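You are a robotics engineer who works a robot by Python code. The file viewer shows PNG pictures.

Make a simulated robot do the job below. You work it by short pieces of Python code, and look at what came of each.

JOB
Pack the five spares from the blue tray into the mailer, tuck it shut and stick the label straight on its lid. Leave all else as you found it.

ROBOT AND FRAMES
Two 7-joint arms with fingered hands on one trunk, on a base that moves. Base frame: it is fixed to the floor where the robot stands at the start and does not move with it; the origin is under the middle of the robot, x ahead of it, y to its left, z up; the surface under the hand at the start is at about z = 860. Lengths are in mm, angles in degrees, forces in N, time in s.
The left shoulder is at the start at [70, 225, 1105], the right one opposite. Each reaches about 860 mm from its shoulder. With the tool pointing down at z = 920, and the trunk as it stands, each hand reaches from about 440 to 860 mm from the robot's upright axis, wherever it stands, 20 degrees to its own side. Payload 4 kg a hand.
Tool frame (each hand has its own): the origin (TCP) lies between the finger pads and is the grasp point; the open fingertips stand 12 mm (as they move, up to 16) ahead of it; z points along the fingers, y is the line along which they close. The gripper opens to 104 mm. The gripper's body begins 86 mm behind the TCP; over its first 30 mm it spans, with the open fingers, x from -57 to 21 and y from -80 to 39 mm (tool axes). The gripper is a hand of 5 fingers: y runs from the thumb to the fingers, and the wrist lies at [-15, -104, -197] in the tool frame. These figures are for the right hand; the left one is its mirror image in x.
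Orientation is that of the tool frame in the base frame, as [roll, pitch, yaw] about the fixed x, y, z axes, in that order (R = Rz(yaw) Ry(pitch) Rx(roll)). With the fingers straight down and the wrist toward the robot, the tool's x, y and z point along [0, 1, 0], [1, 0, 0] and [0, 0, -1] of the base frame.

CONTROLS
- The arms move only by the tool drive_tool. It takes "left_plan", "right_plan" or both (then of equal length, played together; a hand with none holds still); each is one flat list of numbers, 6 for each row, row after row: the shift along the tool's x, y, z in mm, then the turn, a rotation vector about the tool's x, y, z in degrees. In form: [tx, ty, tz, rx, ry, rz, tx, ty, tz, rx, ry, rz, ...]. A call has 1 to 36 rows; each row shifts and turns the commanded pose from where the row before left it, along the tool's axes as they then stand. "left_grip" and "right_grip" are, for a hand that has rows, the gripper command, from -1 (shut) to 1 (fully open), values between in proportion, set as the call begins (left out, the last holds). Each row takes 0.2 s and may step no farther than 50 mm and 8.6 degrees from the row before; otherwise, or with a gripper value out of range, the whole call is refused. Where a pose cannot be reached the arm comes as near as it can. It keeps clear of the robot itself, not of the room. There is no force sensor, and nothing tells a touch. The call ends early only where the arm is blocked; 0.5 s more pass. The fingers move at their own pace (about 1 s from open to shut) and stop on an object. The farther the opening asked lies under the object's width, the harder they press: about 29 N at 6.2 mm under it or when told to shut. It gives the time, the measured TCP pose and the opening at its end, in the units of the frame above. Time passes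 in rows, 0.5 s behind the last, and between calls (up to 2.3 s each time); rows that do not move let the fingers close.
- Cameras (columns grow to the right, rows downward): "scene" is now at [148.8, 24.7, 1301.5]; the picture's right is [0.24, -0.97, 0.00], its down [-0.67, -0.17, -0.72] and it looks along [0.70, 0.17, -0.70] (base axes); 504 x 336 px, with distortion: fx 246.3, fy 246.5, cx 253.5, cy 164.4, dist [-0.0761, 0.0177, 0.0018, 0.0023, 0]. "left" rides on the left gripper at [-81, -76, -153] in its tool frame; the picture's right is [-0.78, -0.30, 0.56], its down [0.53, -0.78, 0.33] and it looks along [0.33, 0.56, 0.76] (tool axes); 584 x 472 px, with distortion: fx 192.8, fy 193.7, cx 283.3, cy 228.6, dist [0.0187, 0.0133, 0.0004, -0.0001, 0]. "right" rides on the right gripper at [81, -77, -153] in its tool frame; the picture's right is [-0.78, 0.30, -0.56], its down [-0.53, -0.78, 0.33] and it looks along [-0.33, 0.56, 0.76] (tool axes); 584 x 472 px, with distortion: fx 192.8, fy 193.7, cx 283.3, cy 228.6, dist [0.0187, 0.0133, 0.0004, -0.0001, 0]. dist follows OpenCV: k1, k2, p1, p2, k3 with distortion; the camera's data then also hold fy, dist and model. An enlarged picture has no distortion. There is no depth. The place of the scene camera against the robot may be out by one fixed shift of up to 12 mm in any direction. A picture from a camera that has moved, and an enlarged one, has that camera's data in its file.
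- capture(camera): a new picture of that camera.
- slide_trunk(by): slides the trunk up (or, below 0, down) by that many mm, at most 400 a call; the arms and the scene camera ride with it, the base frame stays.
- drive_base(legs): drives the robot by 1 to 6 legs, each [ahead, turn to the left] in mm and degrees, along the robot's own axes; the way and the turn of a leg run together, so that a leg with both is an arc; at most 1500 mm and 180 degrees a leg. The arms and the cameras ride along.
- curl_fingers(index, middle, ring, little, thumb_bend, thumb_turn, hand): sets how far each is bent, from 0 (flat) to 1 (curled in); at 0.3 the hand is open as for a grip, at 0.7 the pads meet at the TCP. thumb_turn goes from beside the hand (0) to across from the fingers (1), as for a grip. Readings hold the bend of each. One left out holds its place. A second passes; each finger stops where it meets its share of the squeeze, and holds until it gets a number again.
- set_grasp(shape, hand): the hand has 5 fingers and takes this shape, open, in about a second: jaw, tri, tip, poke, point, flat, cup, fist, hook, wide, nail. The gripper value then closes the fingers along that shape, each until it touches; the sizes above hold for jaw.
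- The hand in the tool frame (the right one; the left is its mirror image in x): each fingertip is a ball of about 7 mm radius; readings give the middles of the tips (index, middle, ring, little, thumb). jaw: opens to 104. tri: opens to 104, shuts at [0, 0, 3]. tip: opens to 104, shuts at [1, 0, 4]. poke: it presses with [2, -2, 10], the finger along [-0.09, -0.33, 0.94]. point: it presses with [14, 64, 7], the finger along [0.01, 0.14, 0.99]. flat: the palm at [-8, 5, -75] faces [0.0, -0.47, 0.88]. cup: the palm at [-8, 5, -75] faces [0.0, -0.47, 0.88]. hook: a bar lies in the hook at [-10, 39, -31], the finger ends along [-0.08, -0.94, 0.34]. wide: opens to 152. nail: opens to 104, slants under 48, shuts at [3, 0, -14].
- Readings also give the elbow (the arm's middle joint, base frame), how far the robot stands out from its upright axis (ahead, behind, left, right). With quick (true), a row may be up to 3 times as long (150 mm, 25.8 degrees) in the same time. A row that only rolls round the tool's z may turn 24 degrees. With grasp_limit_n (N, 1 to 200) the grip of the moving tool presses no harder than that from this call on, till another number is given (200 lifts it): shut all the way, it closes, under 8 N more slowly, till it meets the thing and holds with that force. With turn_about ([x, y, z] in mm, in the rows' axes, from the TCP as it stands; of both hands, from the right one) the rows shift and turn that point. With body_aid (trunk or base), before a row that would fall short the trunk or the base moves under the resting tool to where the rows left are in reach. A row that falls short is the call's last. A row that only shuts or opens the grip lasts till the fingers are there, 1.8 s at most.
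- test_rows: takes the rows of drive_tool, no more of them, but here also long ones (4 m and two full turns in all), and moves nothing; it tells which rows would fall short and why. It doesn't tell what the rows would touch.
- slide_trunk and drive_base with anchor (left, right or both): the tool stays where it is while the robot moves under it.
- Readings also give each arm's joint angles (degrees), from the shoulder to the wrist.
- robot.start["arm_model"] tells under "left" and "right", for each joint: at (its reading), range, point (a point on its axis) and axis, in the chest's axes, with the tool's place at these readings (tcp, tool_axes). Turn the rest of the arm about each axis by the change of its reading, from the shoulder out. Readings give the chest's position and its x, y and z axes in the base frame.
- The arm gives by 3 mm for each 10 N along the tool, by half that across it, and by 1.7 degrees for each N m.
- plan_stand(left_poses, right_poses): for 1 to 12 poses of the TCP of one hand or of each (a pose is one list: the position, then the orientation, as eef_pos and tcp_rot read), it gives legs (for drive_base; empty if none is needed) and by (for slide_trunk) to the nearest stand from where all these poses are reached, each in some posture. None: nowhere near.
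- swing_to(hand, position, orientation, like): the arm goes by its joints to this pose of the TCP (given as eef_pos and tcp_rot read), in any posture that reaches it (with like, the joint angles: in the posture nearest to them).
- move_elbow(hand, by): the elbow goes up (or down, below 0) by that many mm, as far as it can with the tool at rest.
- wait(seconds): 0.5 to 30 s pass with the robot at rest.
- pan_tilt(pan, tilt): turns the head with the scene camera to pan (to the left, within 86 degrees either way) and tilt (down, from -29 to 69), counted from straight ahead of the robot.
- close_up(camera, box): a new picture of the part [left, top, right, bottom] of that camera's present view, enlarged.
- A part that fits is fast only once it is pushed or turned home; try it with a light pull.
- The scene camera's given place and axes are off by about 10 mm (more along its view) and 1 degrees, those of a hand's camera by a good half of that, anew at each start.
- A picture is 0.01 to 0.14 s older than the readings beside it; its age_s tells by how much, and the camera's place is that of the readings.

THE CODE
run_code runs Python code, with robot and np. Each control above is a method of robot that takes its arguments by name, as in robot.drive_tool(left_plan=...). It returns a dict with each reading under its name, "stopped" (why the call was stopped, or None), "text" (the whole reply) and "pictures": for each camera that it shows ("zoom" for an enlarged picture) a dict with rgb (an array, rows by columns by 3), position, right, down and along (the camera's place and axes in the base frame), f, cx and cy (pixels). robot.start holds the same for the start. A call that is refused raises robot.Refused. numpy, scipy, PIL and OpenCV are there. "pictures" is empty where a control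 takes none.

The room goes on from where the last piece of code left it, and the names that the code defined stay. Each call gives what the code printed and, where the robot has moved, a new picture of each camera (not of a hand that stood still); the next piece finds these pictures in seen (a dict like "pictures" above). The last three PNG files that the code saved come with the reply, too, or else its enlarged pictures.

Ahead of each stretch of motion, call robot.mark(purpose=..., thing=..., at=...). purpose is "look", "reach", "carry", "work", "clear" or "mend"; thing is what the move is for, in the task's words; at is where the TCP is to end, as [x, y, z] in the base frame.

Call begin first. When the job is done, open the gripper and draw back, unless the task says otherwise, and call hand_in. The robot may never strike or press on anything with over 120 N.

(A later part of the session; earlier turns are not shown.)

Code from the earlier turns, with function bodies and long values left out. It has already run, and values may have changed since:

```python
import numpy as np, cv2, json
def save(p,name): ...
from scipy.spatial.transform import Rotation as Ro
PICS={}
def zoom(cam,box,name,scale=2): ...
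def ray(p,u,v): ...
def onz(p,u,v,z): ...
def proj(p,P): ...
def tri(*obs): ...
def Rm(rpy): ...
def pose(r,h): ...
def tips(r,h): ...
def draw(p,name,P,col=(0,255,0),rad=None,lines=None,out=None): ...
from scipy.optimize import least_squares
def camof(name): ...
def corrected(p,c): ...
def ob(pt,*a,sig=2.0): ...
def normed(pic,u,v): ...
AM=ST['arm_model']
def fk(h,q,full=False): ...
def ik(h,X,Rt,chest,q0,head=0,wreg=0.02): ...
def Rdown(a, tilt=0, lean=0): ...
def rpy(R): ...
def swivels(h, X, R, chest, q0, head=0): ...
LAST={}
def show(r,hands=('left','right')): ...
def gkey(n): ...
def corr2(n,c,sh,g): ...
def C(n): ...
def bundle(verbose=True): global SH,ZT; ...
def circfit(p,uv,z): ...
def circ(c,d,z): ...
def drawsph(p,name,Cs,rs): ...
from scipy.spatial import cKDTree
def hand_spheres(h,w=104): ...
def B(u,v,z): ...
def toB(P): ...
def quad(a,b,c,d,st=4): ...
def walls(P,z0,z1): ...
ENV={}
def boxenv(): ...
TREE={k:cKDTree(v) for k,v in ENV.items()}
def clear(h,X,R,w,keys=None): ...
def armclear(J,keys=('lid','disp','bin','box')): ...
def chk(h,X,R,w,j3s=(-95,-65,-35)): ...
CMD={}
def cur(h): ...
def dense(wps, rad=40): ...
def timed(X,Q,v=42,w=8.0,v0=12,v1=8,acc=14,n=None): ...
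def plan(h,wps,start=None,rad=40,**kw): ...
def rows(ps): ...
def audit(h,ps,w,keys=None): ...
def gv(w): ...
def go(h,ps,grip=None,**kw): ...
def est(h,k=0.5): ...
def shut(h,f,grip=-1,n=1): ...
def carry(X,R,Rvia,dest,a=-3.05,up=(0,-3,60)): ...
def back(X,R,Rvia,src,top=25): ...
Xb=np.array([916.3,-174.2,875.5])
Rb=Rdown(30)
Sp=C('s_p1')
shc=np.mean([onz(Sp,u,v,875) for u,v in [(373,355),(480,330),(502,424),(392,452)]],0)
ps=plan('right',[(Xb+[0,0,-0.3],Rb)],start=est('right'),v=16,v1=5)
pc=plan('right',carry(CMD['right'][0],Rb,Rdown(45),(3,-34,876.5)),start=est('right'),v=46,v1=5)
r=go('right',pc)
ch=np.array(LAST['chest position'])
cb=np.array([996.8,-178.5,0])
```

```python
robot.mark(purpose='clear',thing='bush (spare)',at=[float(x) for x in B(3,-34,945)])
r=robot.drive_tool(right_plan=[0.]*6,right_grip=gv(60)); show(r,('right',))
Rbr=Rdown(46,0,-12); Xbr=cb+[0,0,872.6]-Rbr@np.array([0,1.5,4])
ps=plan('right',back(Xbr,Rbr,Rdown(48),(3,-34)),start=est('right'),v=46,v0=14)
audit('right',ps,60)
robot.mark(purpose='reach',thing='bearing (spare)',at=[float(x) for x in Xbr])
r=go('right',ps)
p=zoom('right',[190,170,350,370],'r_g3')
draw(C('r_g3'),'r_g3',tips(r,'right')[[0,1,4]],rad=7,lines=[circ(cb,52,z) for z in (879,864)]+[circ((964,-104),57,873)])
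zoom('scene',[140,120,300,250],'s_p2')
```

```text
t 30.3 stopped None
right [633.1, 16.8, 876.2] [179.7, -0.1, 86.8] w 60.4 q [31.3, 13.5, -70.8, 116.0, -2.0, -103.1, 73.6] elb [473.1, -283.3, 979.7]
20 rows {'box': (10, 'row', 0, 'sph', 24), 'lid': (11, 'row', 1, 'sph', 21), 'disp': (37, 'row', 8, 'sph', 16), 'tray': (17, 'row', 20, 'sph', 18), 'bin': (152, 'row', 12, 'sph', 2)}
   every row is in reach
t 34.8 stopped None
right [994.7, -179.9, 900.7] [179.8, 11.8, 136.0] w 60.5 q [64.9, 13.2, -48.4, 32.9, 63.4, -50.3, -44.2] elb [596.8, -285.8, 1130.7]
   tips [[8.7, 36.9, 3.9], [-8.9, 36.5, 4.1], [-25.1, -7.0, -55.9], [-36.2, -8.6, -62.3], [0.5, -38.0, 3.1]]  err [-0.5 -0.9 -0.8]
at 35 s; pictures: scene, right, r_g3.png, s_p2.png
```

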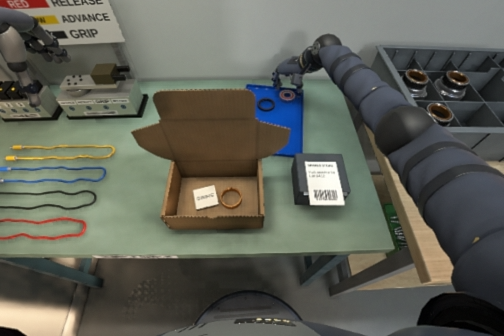

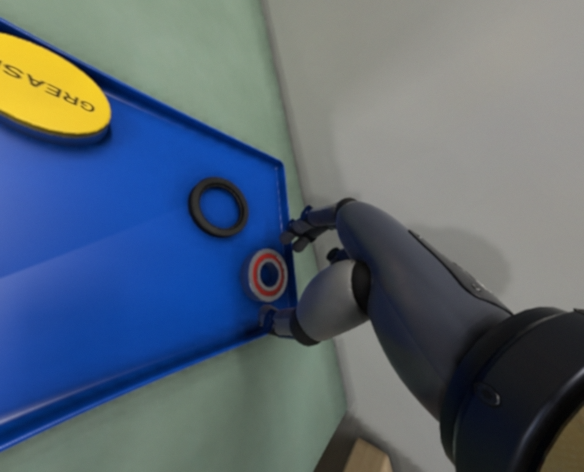

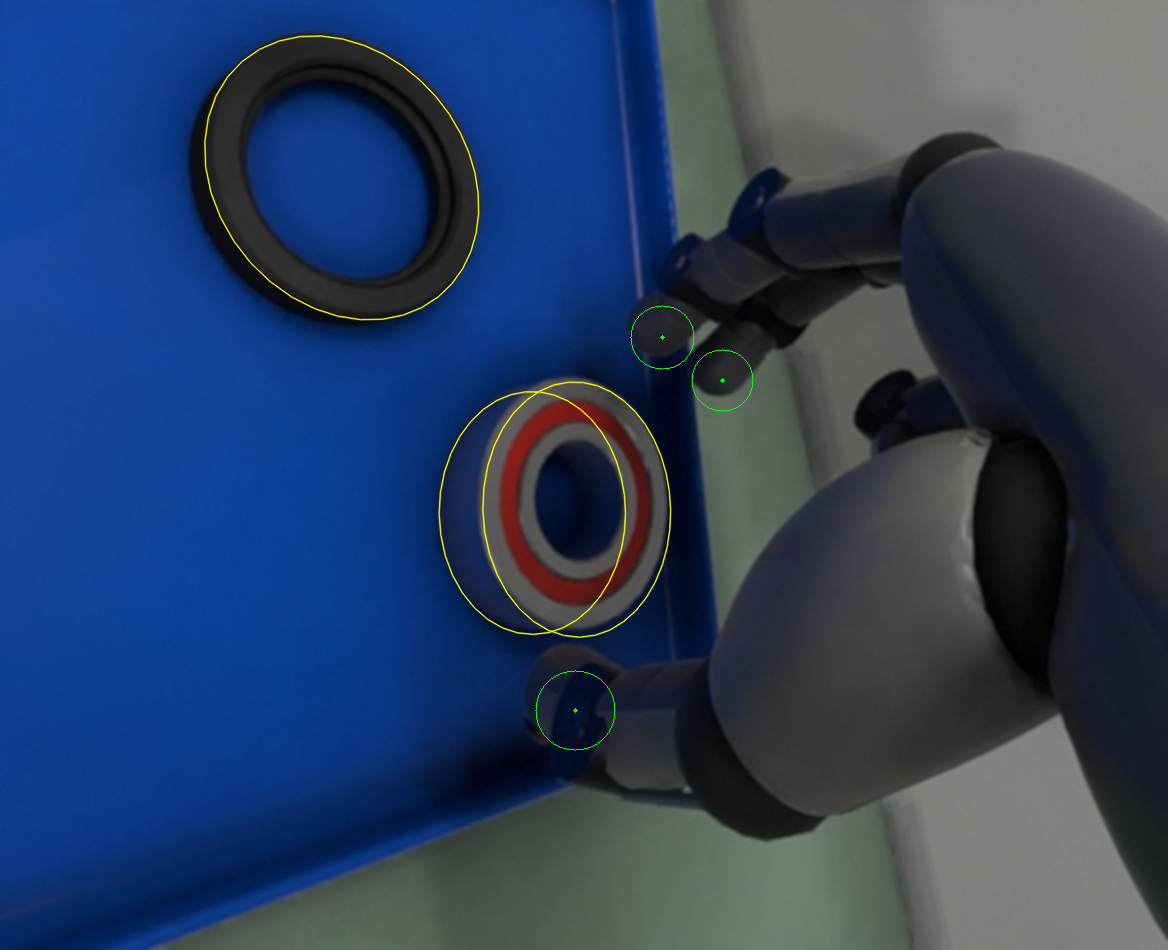

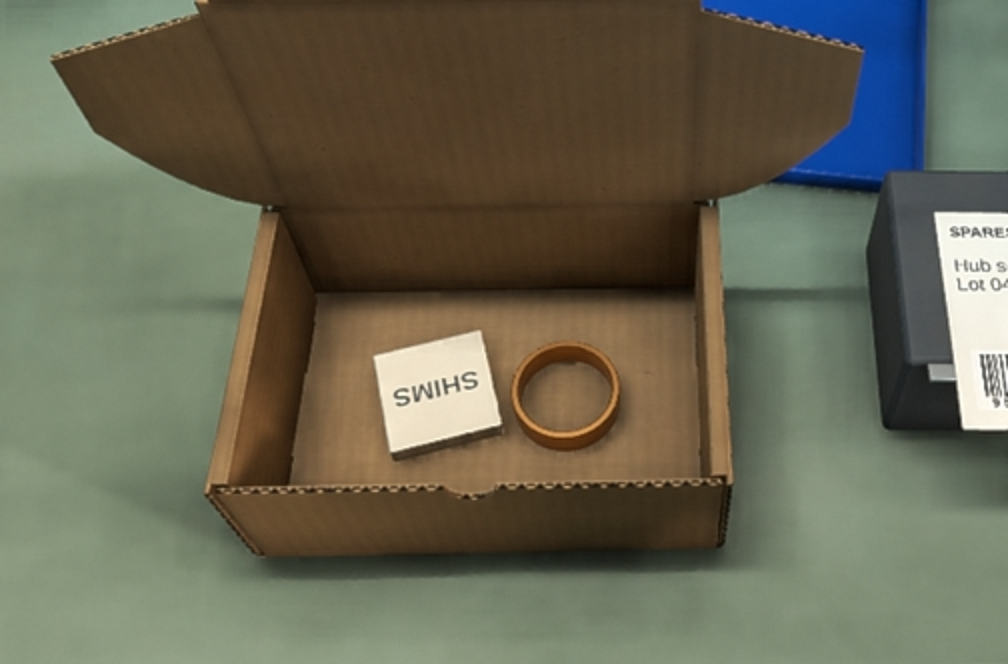

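```python
ps=plan('right',[(Xbr,Rbr)],start=est('right'),v=16,v1=5)
r=go('right',ps)
r=shut('right',12)
p=zoom('right',[220,190,350,350],'r_g3')
def carry2(X,R,l,avia,dest,a=10):
    return [(np.array(X)+[0,0,55],R,40),((735,-228,992),Rdown(avia,0,l),70),((598,-195,988),Rdown(60,0,l),70),(B(-20,dest[1]-40,978),Rdown(35,0,l),45),(B(dest[0],dest[1],945),Rdown(a,0,l),25),(B(*dest),Rdown(a,0,l))]
for a in (10,25):
    pc=plan('right',carry2(Xbr,Rbr,-12,50,(4,31,Xbr[2]+11.8),a),start=est('right'),v=46,v1=5)
    audit('right',pc,50)
```

```text
t 35.7 stopped None
right [995.6, -180.3, 877.5] [179.9, 12.2, 135.9] w 60.3 q [64.6, 10.7, -47.5, 26.8, 64.3, -47.1, -48.6] elb [598.1, -274.3, 1125.2]
   tips [[7.8, 36.2, 3.8], [-8.9, 36.5, 4.1], [-25.1, -7.0, -55.9], [-36.2, -8.6, -62.3], [0.5, -38.0, 3.1]]  err [ 0.4 -1.3  1. ]
t 36.8 stopped None
right [994.7, -177.9, 878.2] [179.7, 12.2, 135.9] w 48.3 q [64.4, 10.8, -47.5, 27.5, 64.1, -47.1, -48.1] elb [599.1, -269.2, 1125.9]
   tips [[9.4, 30.4, 4.0], [-9.0, 30.4, 3.2], [-25.1, -7.0, -55.9], [-36.2, -8.6, -62.3], [0.1, -34.7, 3.0]]
21 rows {'box': (14, 'row', 21, 'sph', 22), 'lid': (14, 'row', 19, 'sph', 22), 'disp': (37, 'row', 11, 'sph', 17), 'tray': (5, 'row', 0, 'sph', 18), 'bin': (166, 'row', 7, 'sph', 2)}
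   right hand would fall short: row 12 (row 12: joint 4 at its end (1 is at the shoulder); short by 11.0 mm and 1.0 degrees; another posture of the arm reaches the last pose; with body_aid the robot looks for a place from which the rows are in reach)
20 rows {'box': (16, 'row', 20, 'sph', 24), 'lid': (15, 'row', 19, 'sph', 24), 'disp': (38, 'row', 11, 'sph', 17), 'tray': (5, 'row', 0, 'sph', 18), 'bin': (165, 'row', 8, 'sph', 2)}
   right hand would fall short: row 12 (row 12: joint 4 at its end (1 is at the shoulder); short by 7.0 mm and 0.0 degrees; another posture of the arm reaches the last pose; with body_aid the robot looks for a place from which the rows are in reach)
at 37 s; pictures: scene, right, r_g3.png
```

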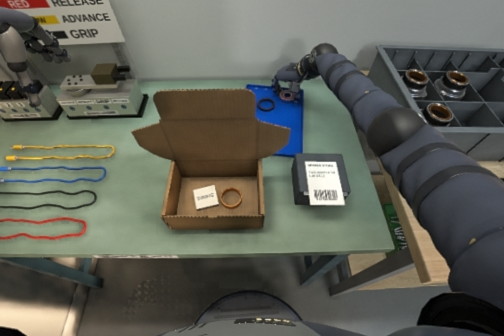

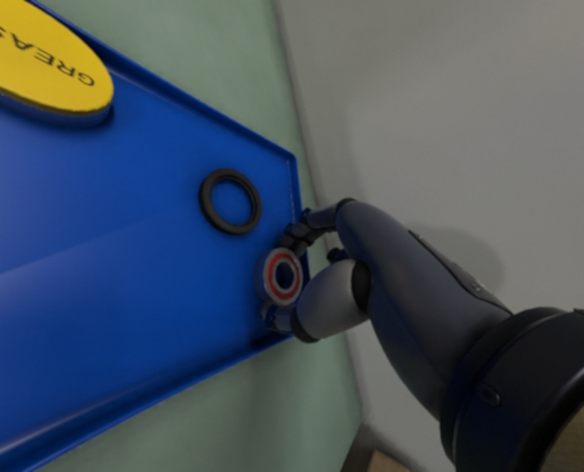

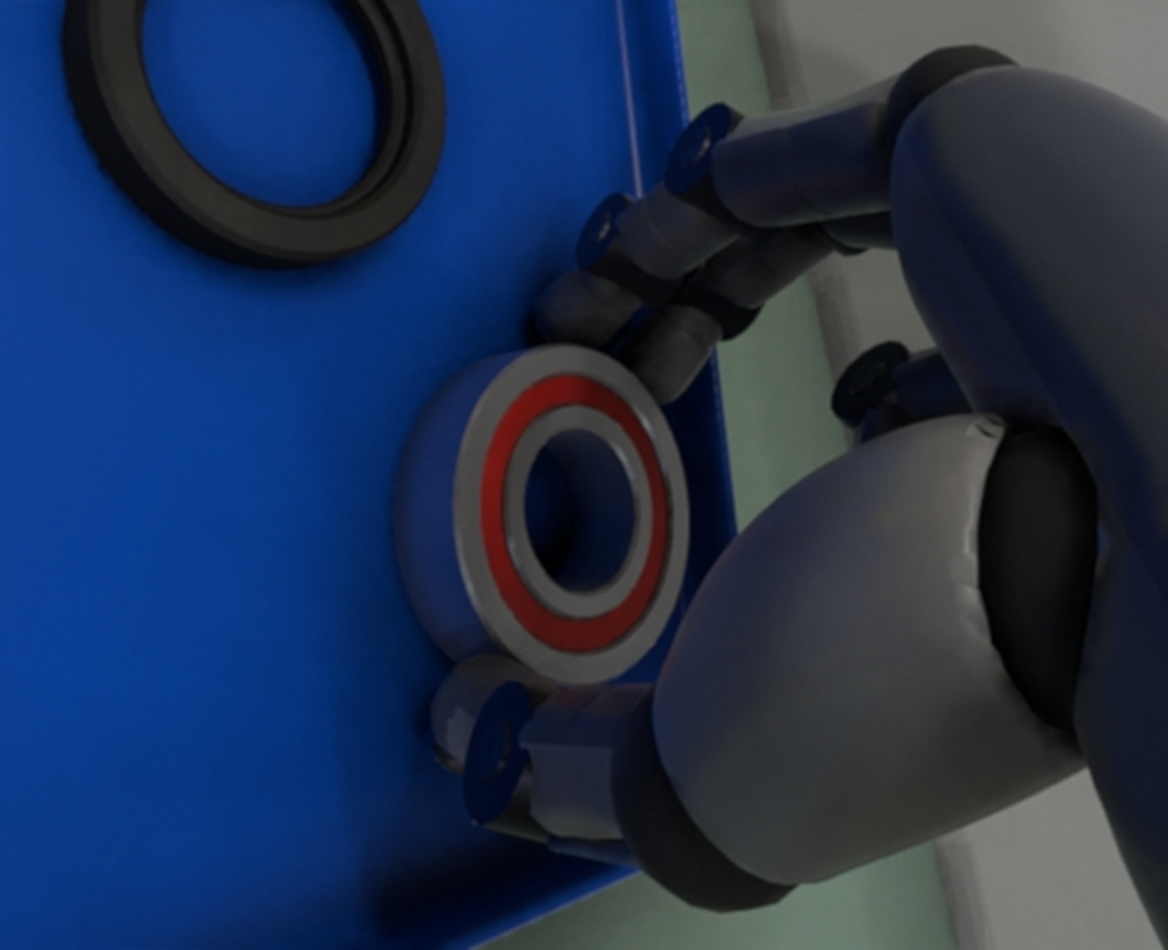

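```python
def carry2(X,R,l,avia,dest,a=10,lv=0):
    return [(np.array(X)+[0,0,55],R,40),((735,-228,992),Rdown(avia,0,lv),70),((598,-195,988),Rdown(55),70),(B(-20,dest[1]-40,978),Rdown(25,0,l*0.2),45),(B(dest[0],dest[1],945),Rdown(a,0,l),25),(B(*dest),Rdown(a,0,l))]
pc=plan('right',carry2(Xbr,Rbr,-12,50,(5,31,889),15),start=est('right'),v=46,v1=5)
audit('right',pc,50)
ok='every row' in robot.test_rows(right_plan=rows(pc))['text']
if ok:
    robot.mark(purpose='carry',thing='bearing (spare)',at=[float(x) for x in pc[-1][0]])
    r=go('right',pc)
    p=zoom('right',[200,180,360,360],'r_p3')
```

```text
20 rows {'box': (14, 'row', 19, 'sph', 20), 'lid': (14, 'row', 18, 'sph', 22), 'disp': (39, 'row', 11, 'sph', 17), 'tray': (5, 'row', 0, 'sph', 18), 'bin': (151, 'row', 8, 'sph', 2)}
   every row is in reach
t 41.3 stopped None
right [638.1, 84.5, 888.2] [179.8, 11.9, 105.1] w 0.0 q [44.0, 2.8, -81.2, 105.3, 5.8, -103.4, 63.4] elb [529.5, -221.3, 1018.4]
   tips [[8.9, 1.4, 4.1], [-9.3, 1.7, 2.6], [-25.5, -5.2, -64.6], [-37.1, -4.6, -70.6], [0.4, -3.8, 2.1]]  err [ 2.1  3.1 -0.8]
at 41 s; pictures: scene, right, r_p3.png
```

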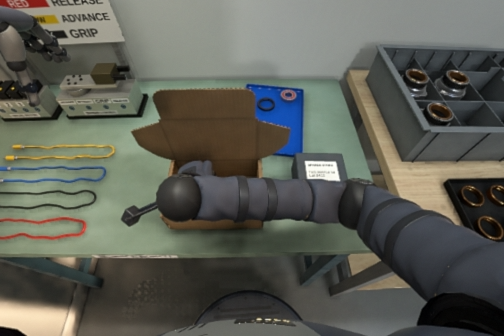

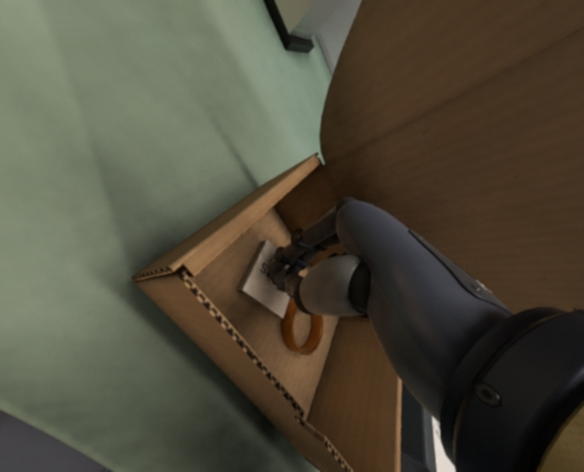

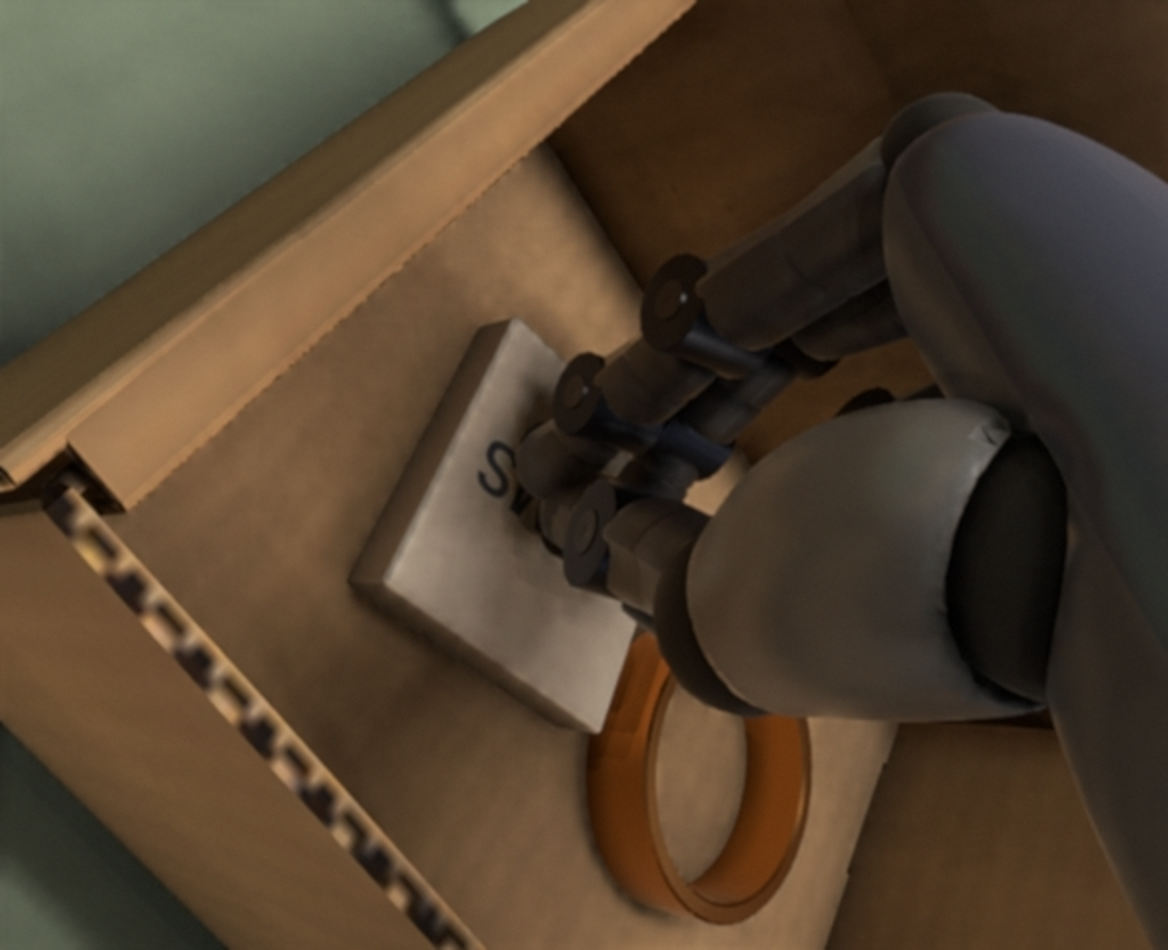

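```python
p=zoom('scene',[240,78,312,126],'s_t2')
draw(C('s_t2'),'s_t2',None,lines=[circ(cb,52,z) for z in (879,)]+[circ((964,-104),57,873)])
p=zoom('left',[410,10,584,170],'l_t2')
draw(C('l_t2'),'l_t2',None,lines=[circ(cb,52,z) for z in (879,)]+[circ((964,-104),57,873)])
```

```text
at 41 s; pictures: s_t2.png, l_t2.png
```

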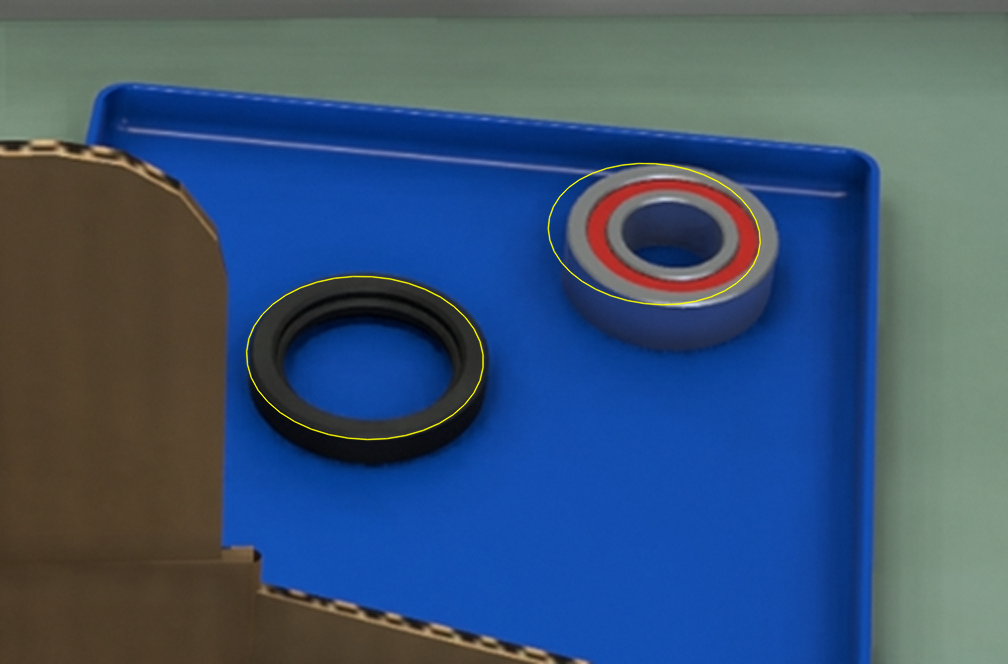

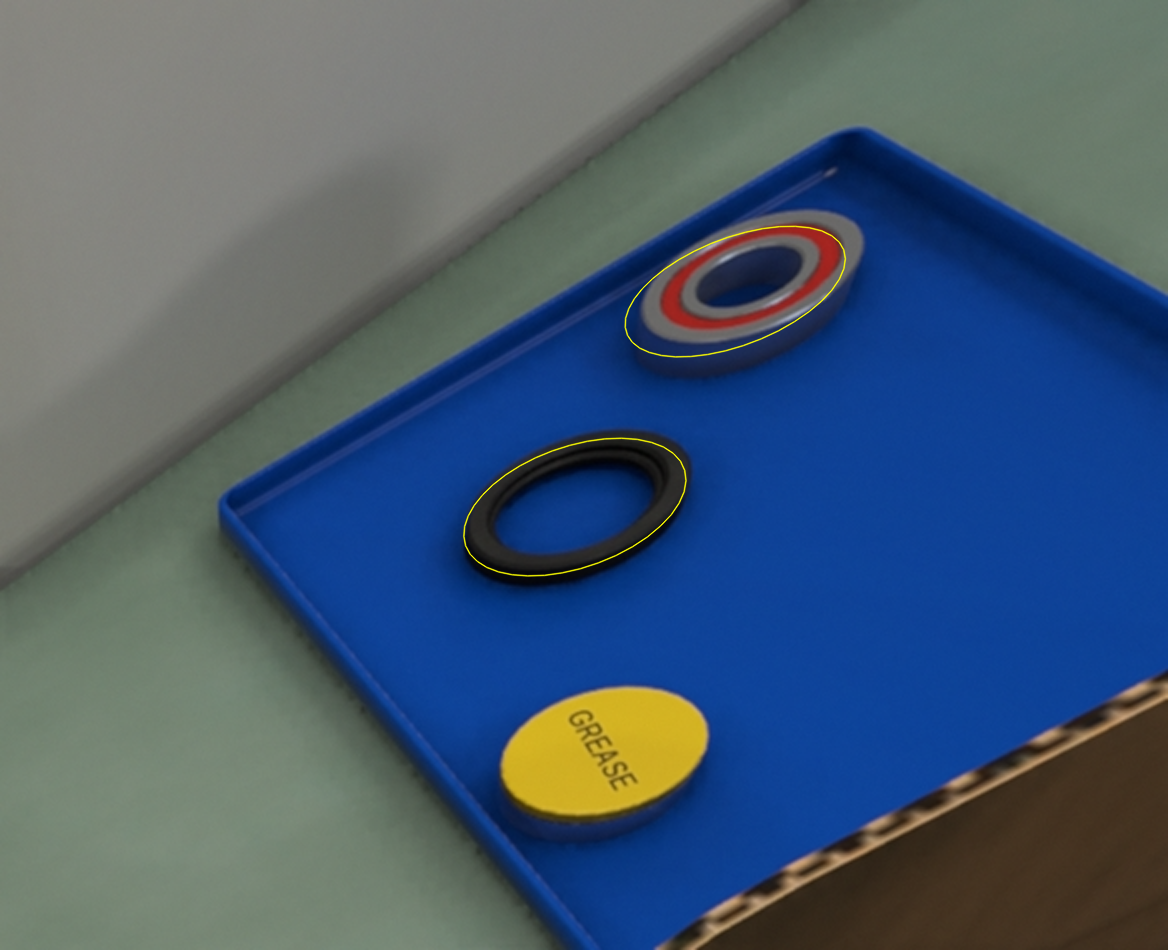

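```python
print(onz(C('s_t2'),673,236,879),onz(C('s_t2'),654.5,234,879), circfit(C('s_t2'),[(567,232),(779,243),(665,166),(680,306)],879))
cb=np.array([995.8,-183.0,0])
Rbr=Rdown(44,0,-9); Xbr=cb+[0,0,873.6]-Rbr@np.array([0,0.5,4])
wp=[(B(5,31,945),Rdown(15,0,-8),25),(B(-20,-9,978),Rdown(25),45),((598,-195,988),Rdown(55),70),((735,-228,992),Rdown(48),70),(Xbr+[0,0,70],Rbr,40),(Xbr+[0,0,20],Rbr)]
ps=plan('right',wp,start=est('right'),v=46,v0=14)
audit('right',ps,60); print(clear('right',Xbr,Rbr,60))
if 'every row' in robot.test_rows(right_plan=rows(ps+[(Xbr,Rbr)]))['text']:
    robot.mark(purpose='mend',thing='bearing (spare)',at=[float(x) for x in Xbr])
    r=go('right',ps,gv(60))
    p=zoom('right',[190,170,350,370],'r_g3')
    draw(C('r_g3'),'r_g3',tips(r,'right')[[0,1,4]],rad=7,lines=[circ(cb,52,z) for z in (879,864)]+[circ((964,-104),57,873)])
```

```text
[ 995.2 -183.   879. ] [ 996.2 -178.6  879. ] (array([ 995.6, -183.1]), np.float64(51.73245967571768))
19 rows {'box': (10, 'row', 0, 'sph', 20), 'lid': (12, 'row', 0, 'sph', 22), 'disp': (39, 'row', 7, 'sph', 16), 'tray': (12, 'row', 19, 'sph', 18), 'bin': (152, 'row', 11, 'sph', 2)}
   every row is in reach
{'box': (187, 3), 'lid': (149, 3), 'disp': (148, 3), 'tray': (1, 18), 'bin': (161, 0)}
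t 45.5 stopped None
right [995.1, -185.4, 896.6] [-179.7, 8.8, 134.0] w 61.5 q [67.4, 11.8, -50.8, 26.0, 69.2, -50.1, -46.2] elb [605.2, -279.0, 1143.2]
   tips [[8.6, 36.8, 5.2], [-9.2, 37.0, 4.2], [-25.2, -7.0, -56.2], [-36.8, -7.6, -61.9], [0.2, -39.2, 3.3]]  err [ 0.1 -2.5 -1. ]
at 45 s; pictures: scene, right, r_g3.png
```

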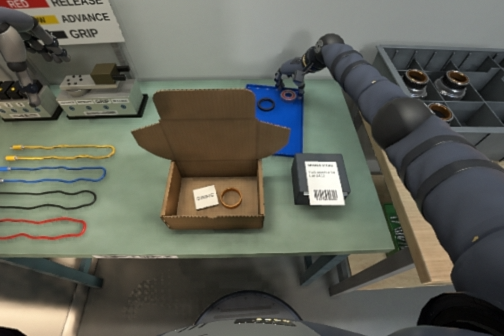

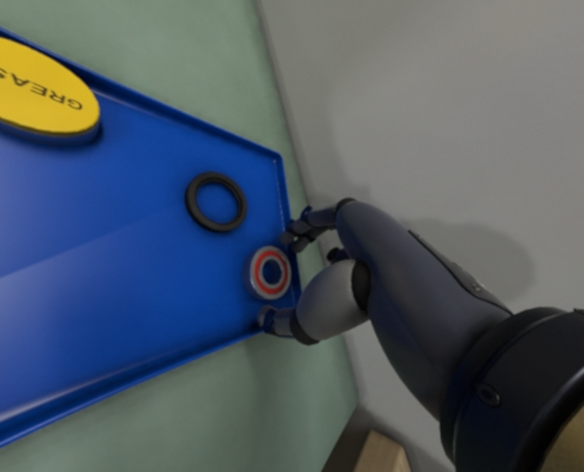

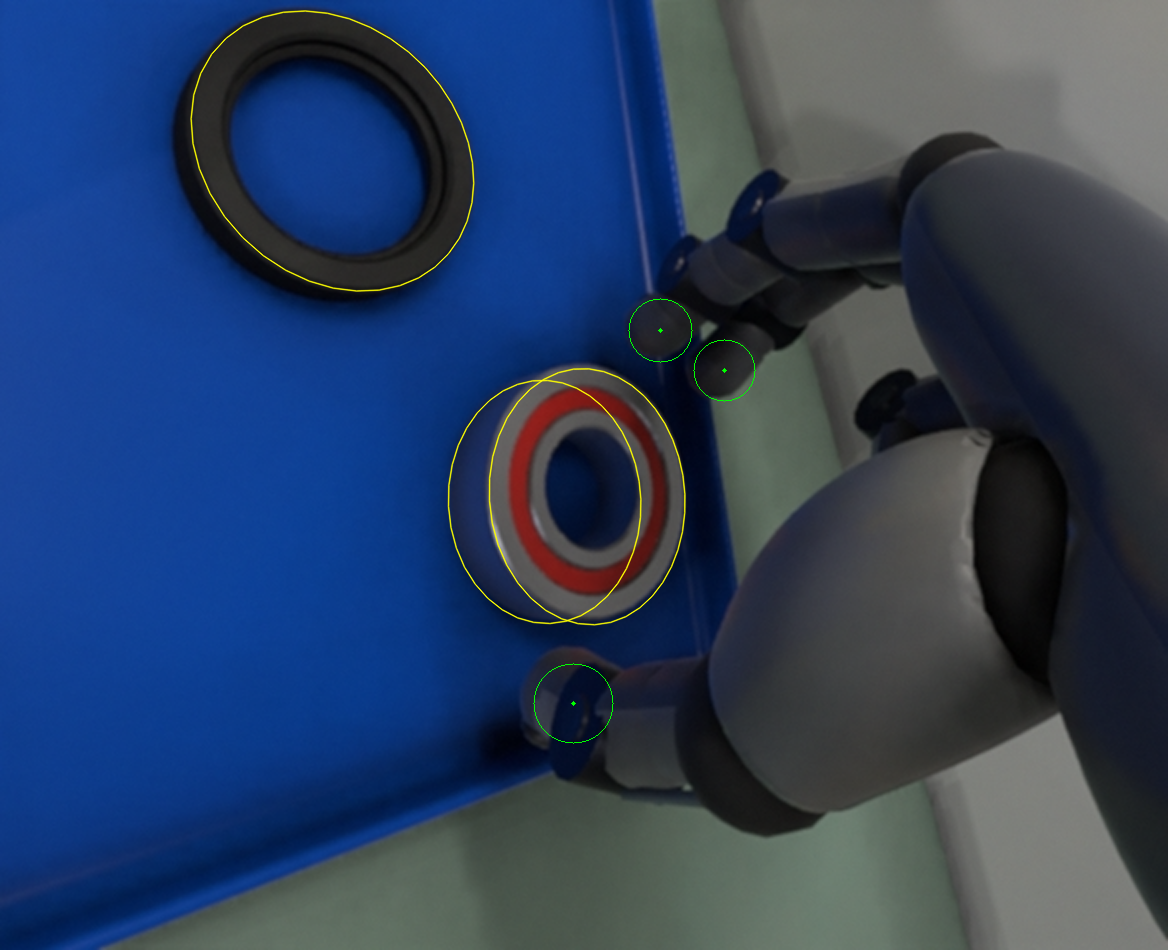

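```python
def circle3(r,h='right'):
    t=np.array(r[h+'_fingertips'])[[0,1,4],:2]; A=np.c_[2*t,np.ones(3)]; s=np.linalg.solve(A,(t**2).sum(1)); 
    a=(t[0]+t[1])/2; hs=np.linalg.norm(t[0]-t[1])/2; d=np.linalg.norm(a-t[2]); Rr_=(d*d+hs*hs)/(2*d)
    return round(2*Rr_-14,1)
ps=plan('right',[(Xbr+[-0.5,0.5,0],Rbr)],start=est('right',0.8),v=14,v1=4)
r=go('right',ps)
r=shut('right',20,n=6); print('gripped diameter',circle3(r),r['right_bend'])
p=zoom('right',[220,190,350,350],'r_g3')
```

```text
t 46.3 stopped None
right [992.6, -180.4, 878.0] [179.8, 9.3, 133.9] w 61.4 q [66.3, 10.3, -50.2, 23.5, 69.3, -47.4, -48.2] elb [603.3, -271.3, 1136.0]
   tips [[9.1, 36.0, 3.9], [-9.2, 37.0, 4.2], [-25.2, -7.0, -56.2], [-36.8, -7.6, -61.9], [0.2, -39.2, 3.3]]  err [-1.9  2.   0.4]
t 48.4 stopped None
right [992.9, -180.1, 877.7] [179.8, 9.3, 133.9] w 40.3 q [66.2, 10.4, -50.2, 23.6, 69.3, -47.4, -48.1] elb [603.3, -271.3, 1136.0]
   tips [[9.8, 24.8, 3.8], [-8.9, 28.4, 4.0], [-24.6, -7.0, -60.9], [-36.0, -7.1, -66.9], [-0.1, -31.4, 3.3]]
gripped diameter 45.6 [0.56, 0.54, 0.99, 1.0, 0.55, 1.0]
at 48 s; pictures: scene, right, r_g3.png
```

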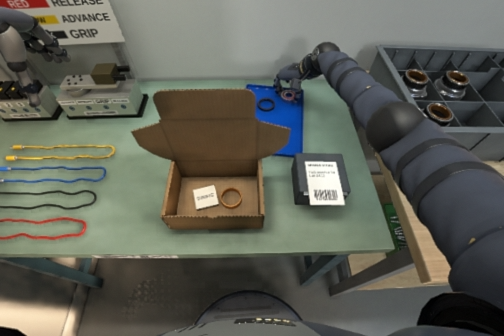

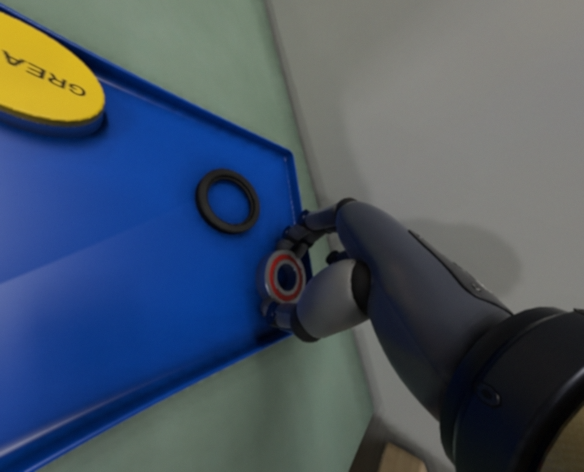

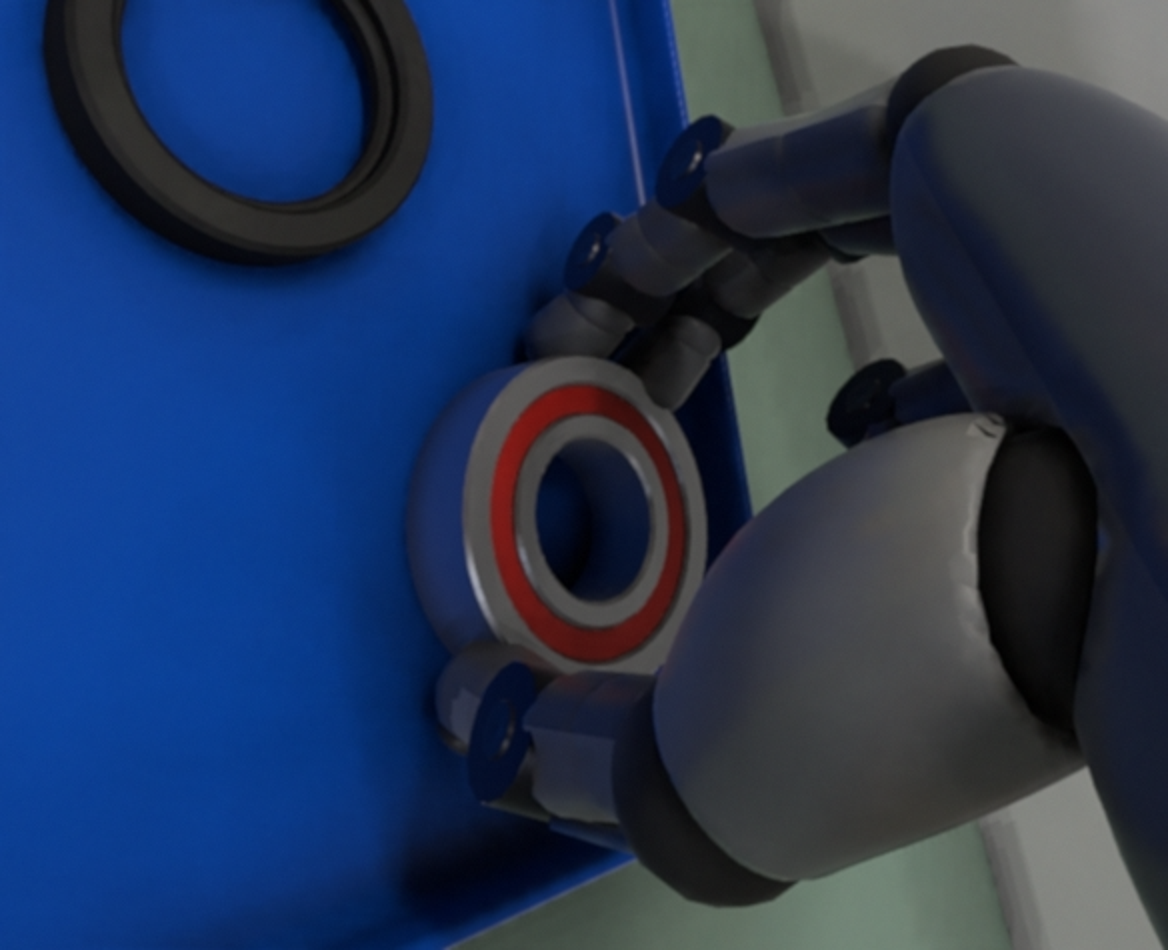

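```python
robot.mark(purpose='carry',thing='bearing (spare)',at=[float(x) for x in B(5,31,889)])
X0,R0=est('right')
ps=plan('right',[(X0+[0,0,26],R0)],start=(X0,R0),v=9,v0=4)
r=go('right',ps); print('gripped diameter',circle3(r))
p=zoom('right',[220,190,350,350],'r_g3')
```

```text
t 49.5 stopped None
right [993.2, -181.3, 903.2] [-179.9, 9.2, 133.8] w 39.2 q [66.6, 13.2, -51.0, 30.7, 67.1, -50.8, -42.5] elb [601.1, -285.3, 1136.8]
   tips [[9.0, 24.0, 4.3], [-8.9, 28.4, 4.0], [-24.9, -4.7, -65.0], [-37.2, -5.8, -71.6], [-0.1, -31.4, 3.3]]  err [-0.5 -0.1 -0.4]
gripped diameter 45.1
at 49 s; pictures: scene, right, r_g3.png
```

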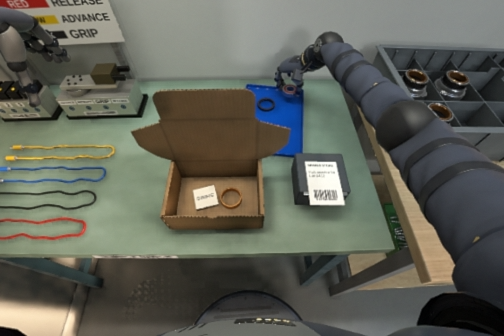

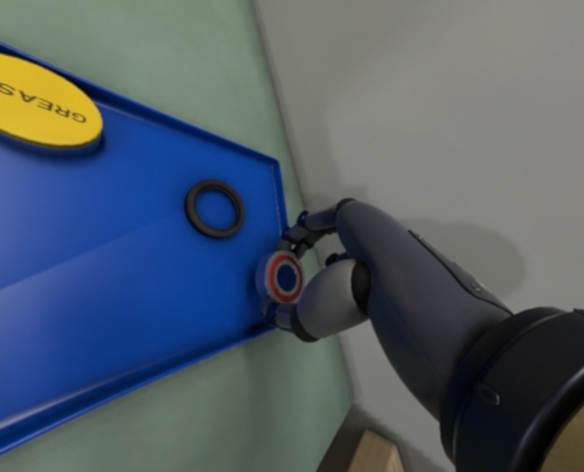

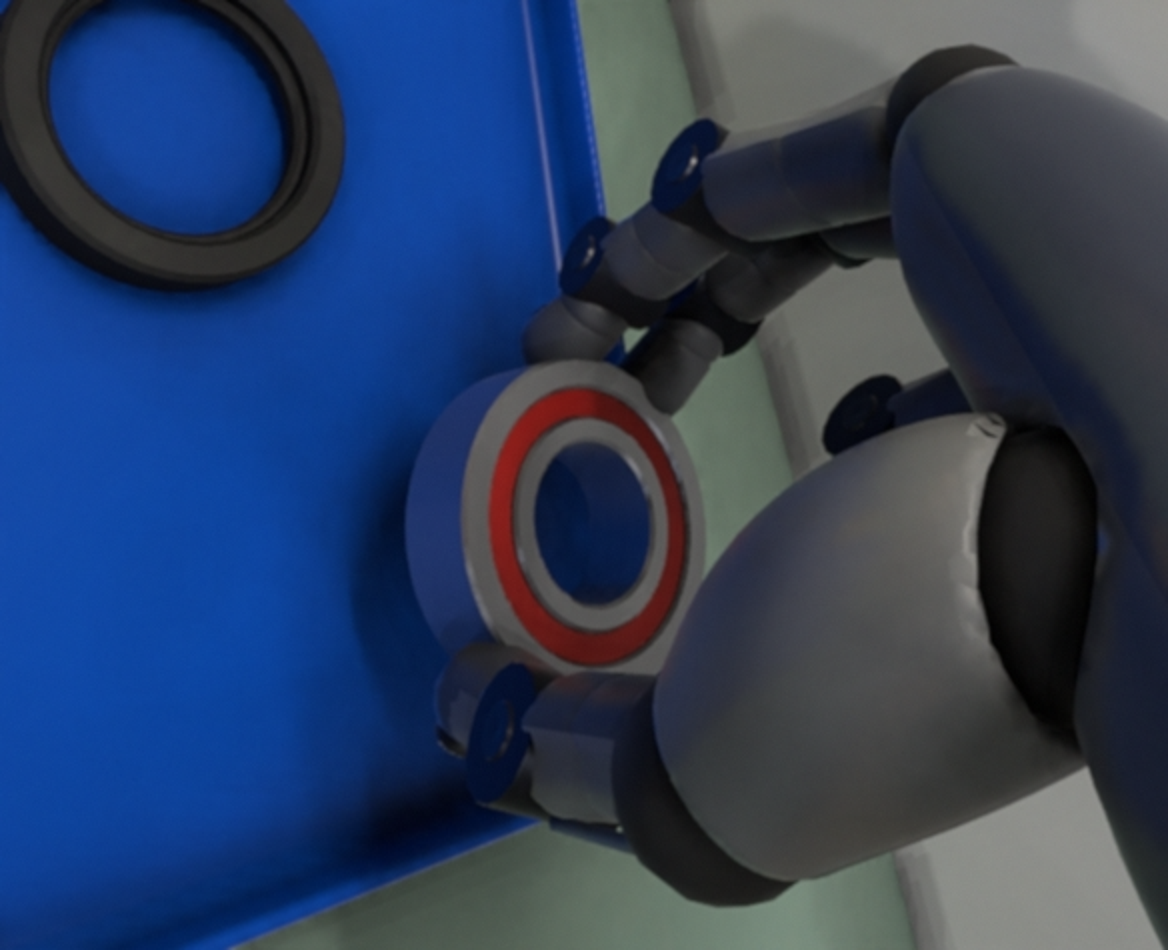

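```python
pc=plan('right',carry2(Xbr+[0,0,15],Rbr,-9,50,(4,35,889.3),12),start=est('right'),v=44,v1=5)
audit('right',pc,46)
if 'every row' in robot.test_rows(right_plan=rows(pc))['text']:
    r=go('right',pc); print('gripped diameter',circle3(r))
    p=zoom('right',[200,180,360,360],'r_p3')
```

```text
20 rows {'box': (15, 'row', 20, 'sph', 22), 'lid': (15, 'row', 18, 'sph', 22), 'disp': (39, 'row', 11, 'sph', 17), 'tray': (20, 'row', 0, 'sph', 18), 'bin': (151, 'row', 8, 'sph', 2)}
   every row is in reach
t 53.9 stopped None
right [635.8, 84.2, 888.1] [179.5, 9.0, 102.0] w 38.4 q [41.7, 3.3, -79.4, 106.2, 4.1, -103.2, 65.3] elb [522.5, -223.1, 1009.3]
   tips [[7.1, 23.9, 4.6], [-8.0, 26.6, 3.4], [-24.9, -4.7, -65.0], [-37.2, -5.8, -71.6], [-1.4, -32.1, 2.7]]  err [ 0.5 -1.2 -1.2]
gripped diameter 44.4
at 54 s; pictures: scene, right, r_p3.png
```

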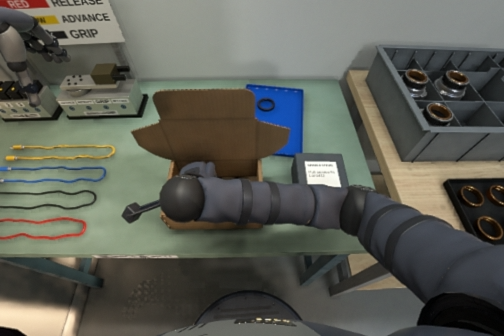

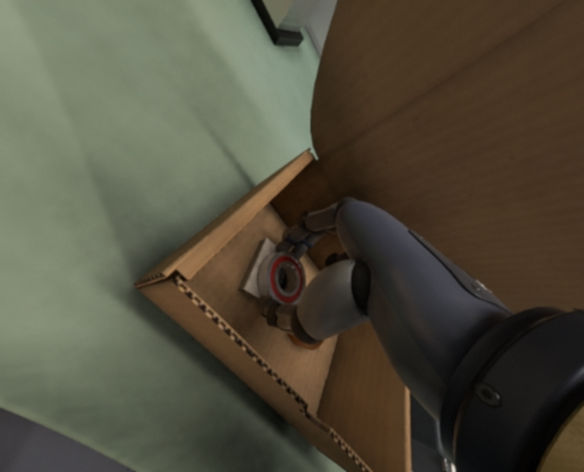

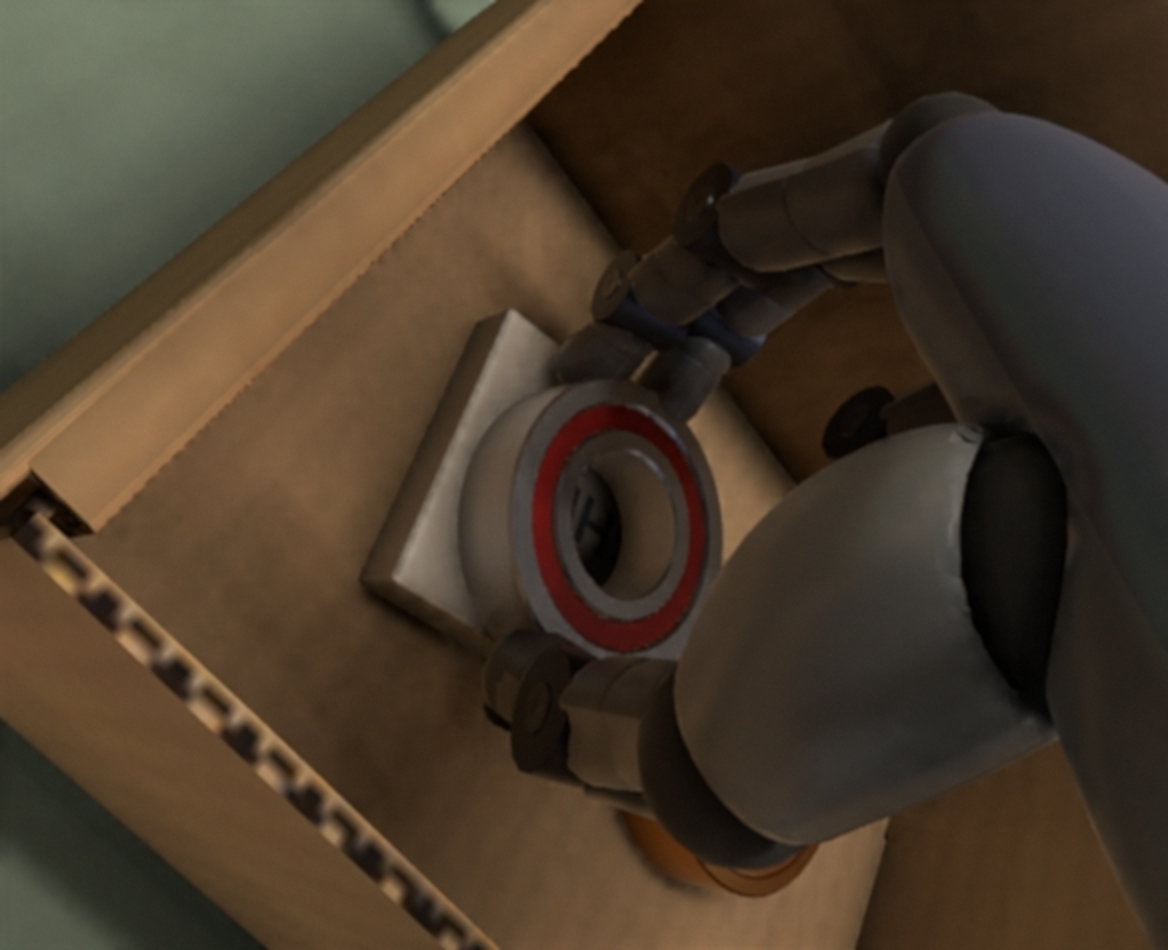

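```python
ch=np.array(LAST['chest position'])
J=fk('right',LAST['right_joint angles'],True)[2]+ch
PICS['s_now']=dict(seen['scene']); q=C('s_now');q['scale']=2
t=np.linspace(0,1,7)[:,None]
drawsph(q,'o1',J[3]+(J[5]-J[3])*t,np.linspace(48,36,7))
def armclear(J,keys=('lid','disp','bin','box')):
    t=np.linspace(0,1,20)[:,None]; P=np.vstack([J[3]+(J[5]-J[3])*t,J[1]+(J[3]-J[1])*t]); r=np.r_[np.linspace(50,38,20),np.full(20,55)]
    return {k:round(float((TREE[k].query(P)[0]-r).min())) for k in keys if k in TREE}
cg=np.array([870.2,-39.3,0])
for a in (8,14,20):
  for l in (10,16,22):
   for tl in (0,):
    R=Rdown(a,tl,l); zc=872+8.7*np.sin(np.radians(l))
    X=cg+[0,0,zc]-R@np.array([1.5,0,4])
    print(a,l,tl,np.round(X),clear('right',X,R,56,['tray','lid']),[(int(q[2]),int(e[2]),armclear(fk('right',q,True)[2]+ch,['lid'])['lid']) for q,e in swivels('right',X,R,ch,np.array([54,17,-65,77,28,-66,46.])) if q[2] in(-50,-65,-80,-95)])
```

```text
8 10 0 [871. -41. 877.] {'tray': (3, 17), 'lid': (41, 0)} [(-95, 1155, 25), (-80, 1114, 18), (-65, 1073, 10), (-50, 1036, 0)]
8 16 0 [871. -42. 878.] {'tray': (3, 17), 'lid': (45, 0)} [(-95, 1154, 32), (-80, 1114, 28), (-65, 1074, 22), (-50, 1037, 14)]
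8 22 0 [871. -42. 878.] {'tray': (3, 17), 'lid': (49, 0)} [(-95, 1152, 42), (-80, 1113, 39), (-65, 1075, 35), (-50, 1038, 29)]
14 10 0 [871. -41. 877.] {'tray': (0, 17), 'lid': (49, 0)} [(-95, 1157, 33), (-80, 1116, 27), (-65, 1077, 20), (-50, 1040, 10)]
14 16 0 [871. -42. 878.] {'tray': (0, 17), 'lid': (55, 0)} [(-95, 1156, 43), (-80, 1116, 39), (-65, 1078, 33), (-50, 1042, 25)]
14 22 0 [871. -42. 878.] {'tray': (0, 17), 'lid': (63, 0)} [(-95, 1154, 54), (-80, 1116, 51), (-65, 1079, 47), (-50, 1044, 40)]
20 10 0 [871. -41. 877.] {'tray': (-3, 17), 'lid': (52, 3)} [(-95, 1158, 42), (-80, 1119, 36), (-65, 1080, 29), (-50, 1044, 20)]
20 16 0 [871. -42. 878.] {'tray': (-3, 17), 'lid': (60, 3)} [(-95, 1157, 53), (-80, 1119, 49), (-65, 1082, 43), (-50, 1047, 35)]
20 22 0 [871. -42. 878.] {'tray': (-3, 17), 'lid': (67, 3)} [(-95, 1155, 66), (-80, 1119, 62), (-65, 1083, 57), (-50, 1050, 51)]
at 54 s; pictures: o1.png
```

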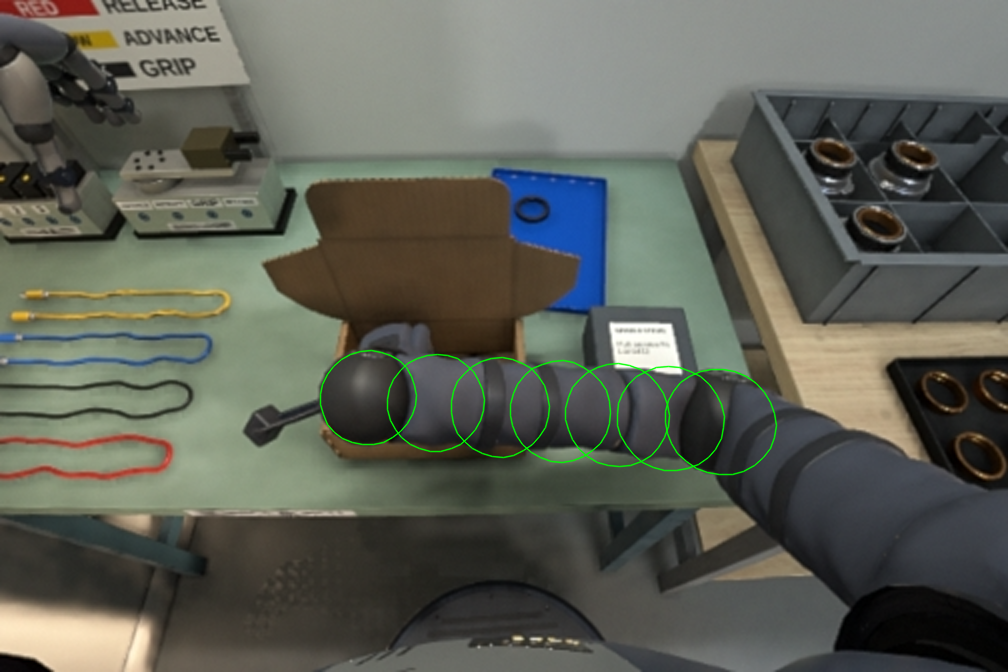

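```python
def armaudit(h,ps,j3,keys=('lid','disp')):
    ch=np.array(LAST['chest position']); q=np.array(LAST[h+'_joint angles'],float); rg=np.array(AM[h]['range']); keep=[0,1,3,4,5,6]; out=[]
    for X,R in ps:
        def f(v):
            x,Rr_=fk(h,np.r_[v[:2],j3,v[2:]]); return np.r_[x-(X-ch),3*np.degrees(Ro.from_matrix(R.T@Rr_).as_rotvec())]
        s=least_squares(f,np.clip(q[keep],rg[keep,0]+1.1,rg[keep,1]-1.1),bounds=(rg[keep,0]+1,rg[keep,1]-1),max_nfev=40)
        q=np.r_[s.x[:2],j3,s.x[2:]]; out.append(min(armclear(fk(h,q,True)[2]+ch,keys).values()) if np.linalg.norm(s.fun)<2 else None)
    print('arm clearance j3',j3,out)
Rg=Rdown(12,0,14); Xg=cg+[0,0,874.3]-Rg@np.array([1.0,0,4])
wp=[(B(4,35,945),Rdown(12,0,-7),25),(B(-20,-9,978),Rdown(25),45),((598,-195,988),Rdown(55),70),((745,-232,992),Rdown(45,0,6),70),((875,-140,960),Rdown(25,0,14),60),(Xg+[0,0,50],Rg,30),(Xg+[0,0,22],Rg)]
ps=plan('right',wp,start=est('right'),v=46,v0=14)
audit('right',ps,58); armaudit('right',ps[10:]+[(Xg,Rg)],-50); armaudit('right',ps[10:]+[(Xg,Rg)],-40)
print([clear('right',X,R,58,['lid'])['lid'] for X,R in ps])
```

```text
19 rows {'box': (12, 'row', 0, 'sph', 20), 'lid': (12, 'row', 1, 'sph', 22), 'disp': (39, 'row', 8, 'sph', 18), 'tray': (15, 'row', 19, 'sph', 17), 'bin': (145, 'row', 11, 'sph', 2)}
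   every row is in reach
arm clearance j3 -50 [205, 203, 196, 181, 164, 139, 99, 58, 31, 24, 16]
arm clearance j3 -40 [205, 203, 196, 181, 158, 131, 92, 49, 22, 15, 9]
[(13, 22), (12, 22), (14, 20), (27, 22), (32, 24), (31, 24), (29, 24), (28, 24), (41, 22), (43, 22), (44, 19), (66, 19), (98, 17), (107, 3), (92, 3), (85, 3), (67, 3), (59, 3), (58, 3), (55, 0)]
at 54 s; pictures: scene
```

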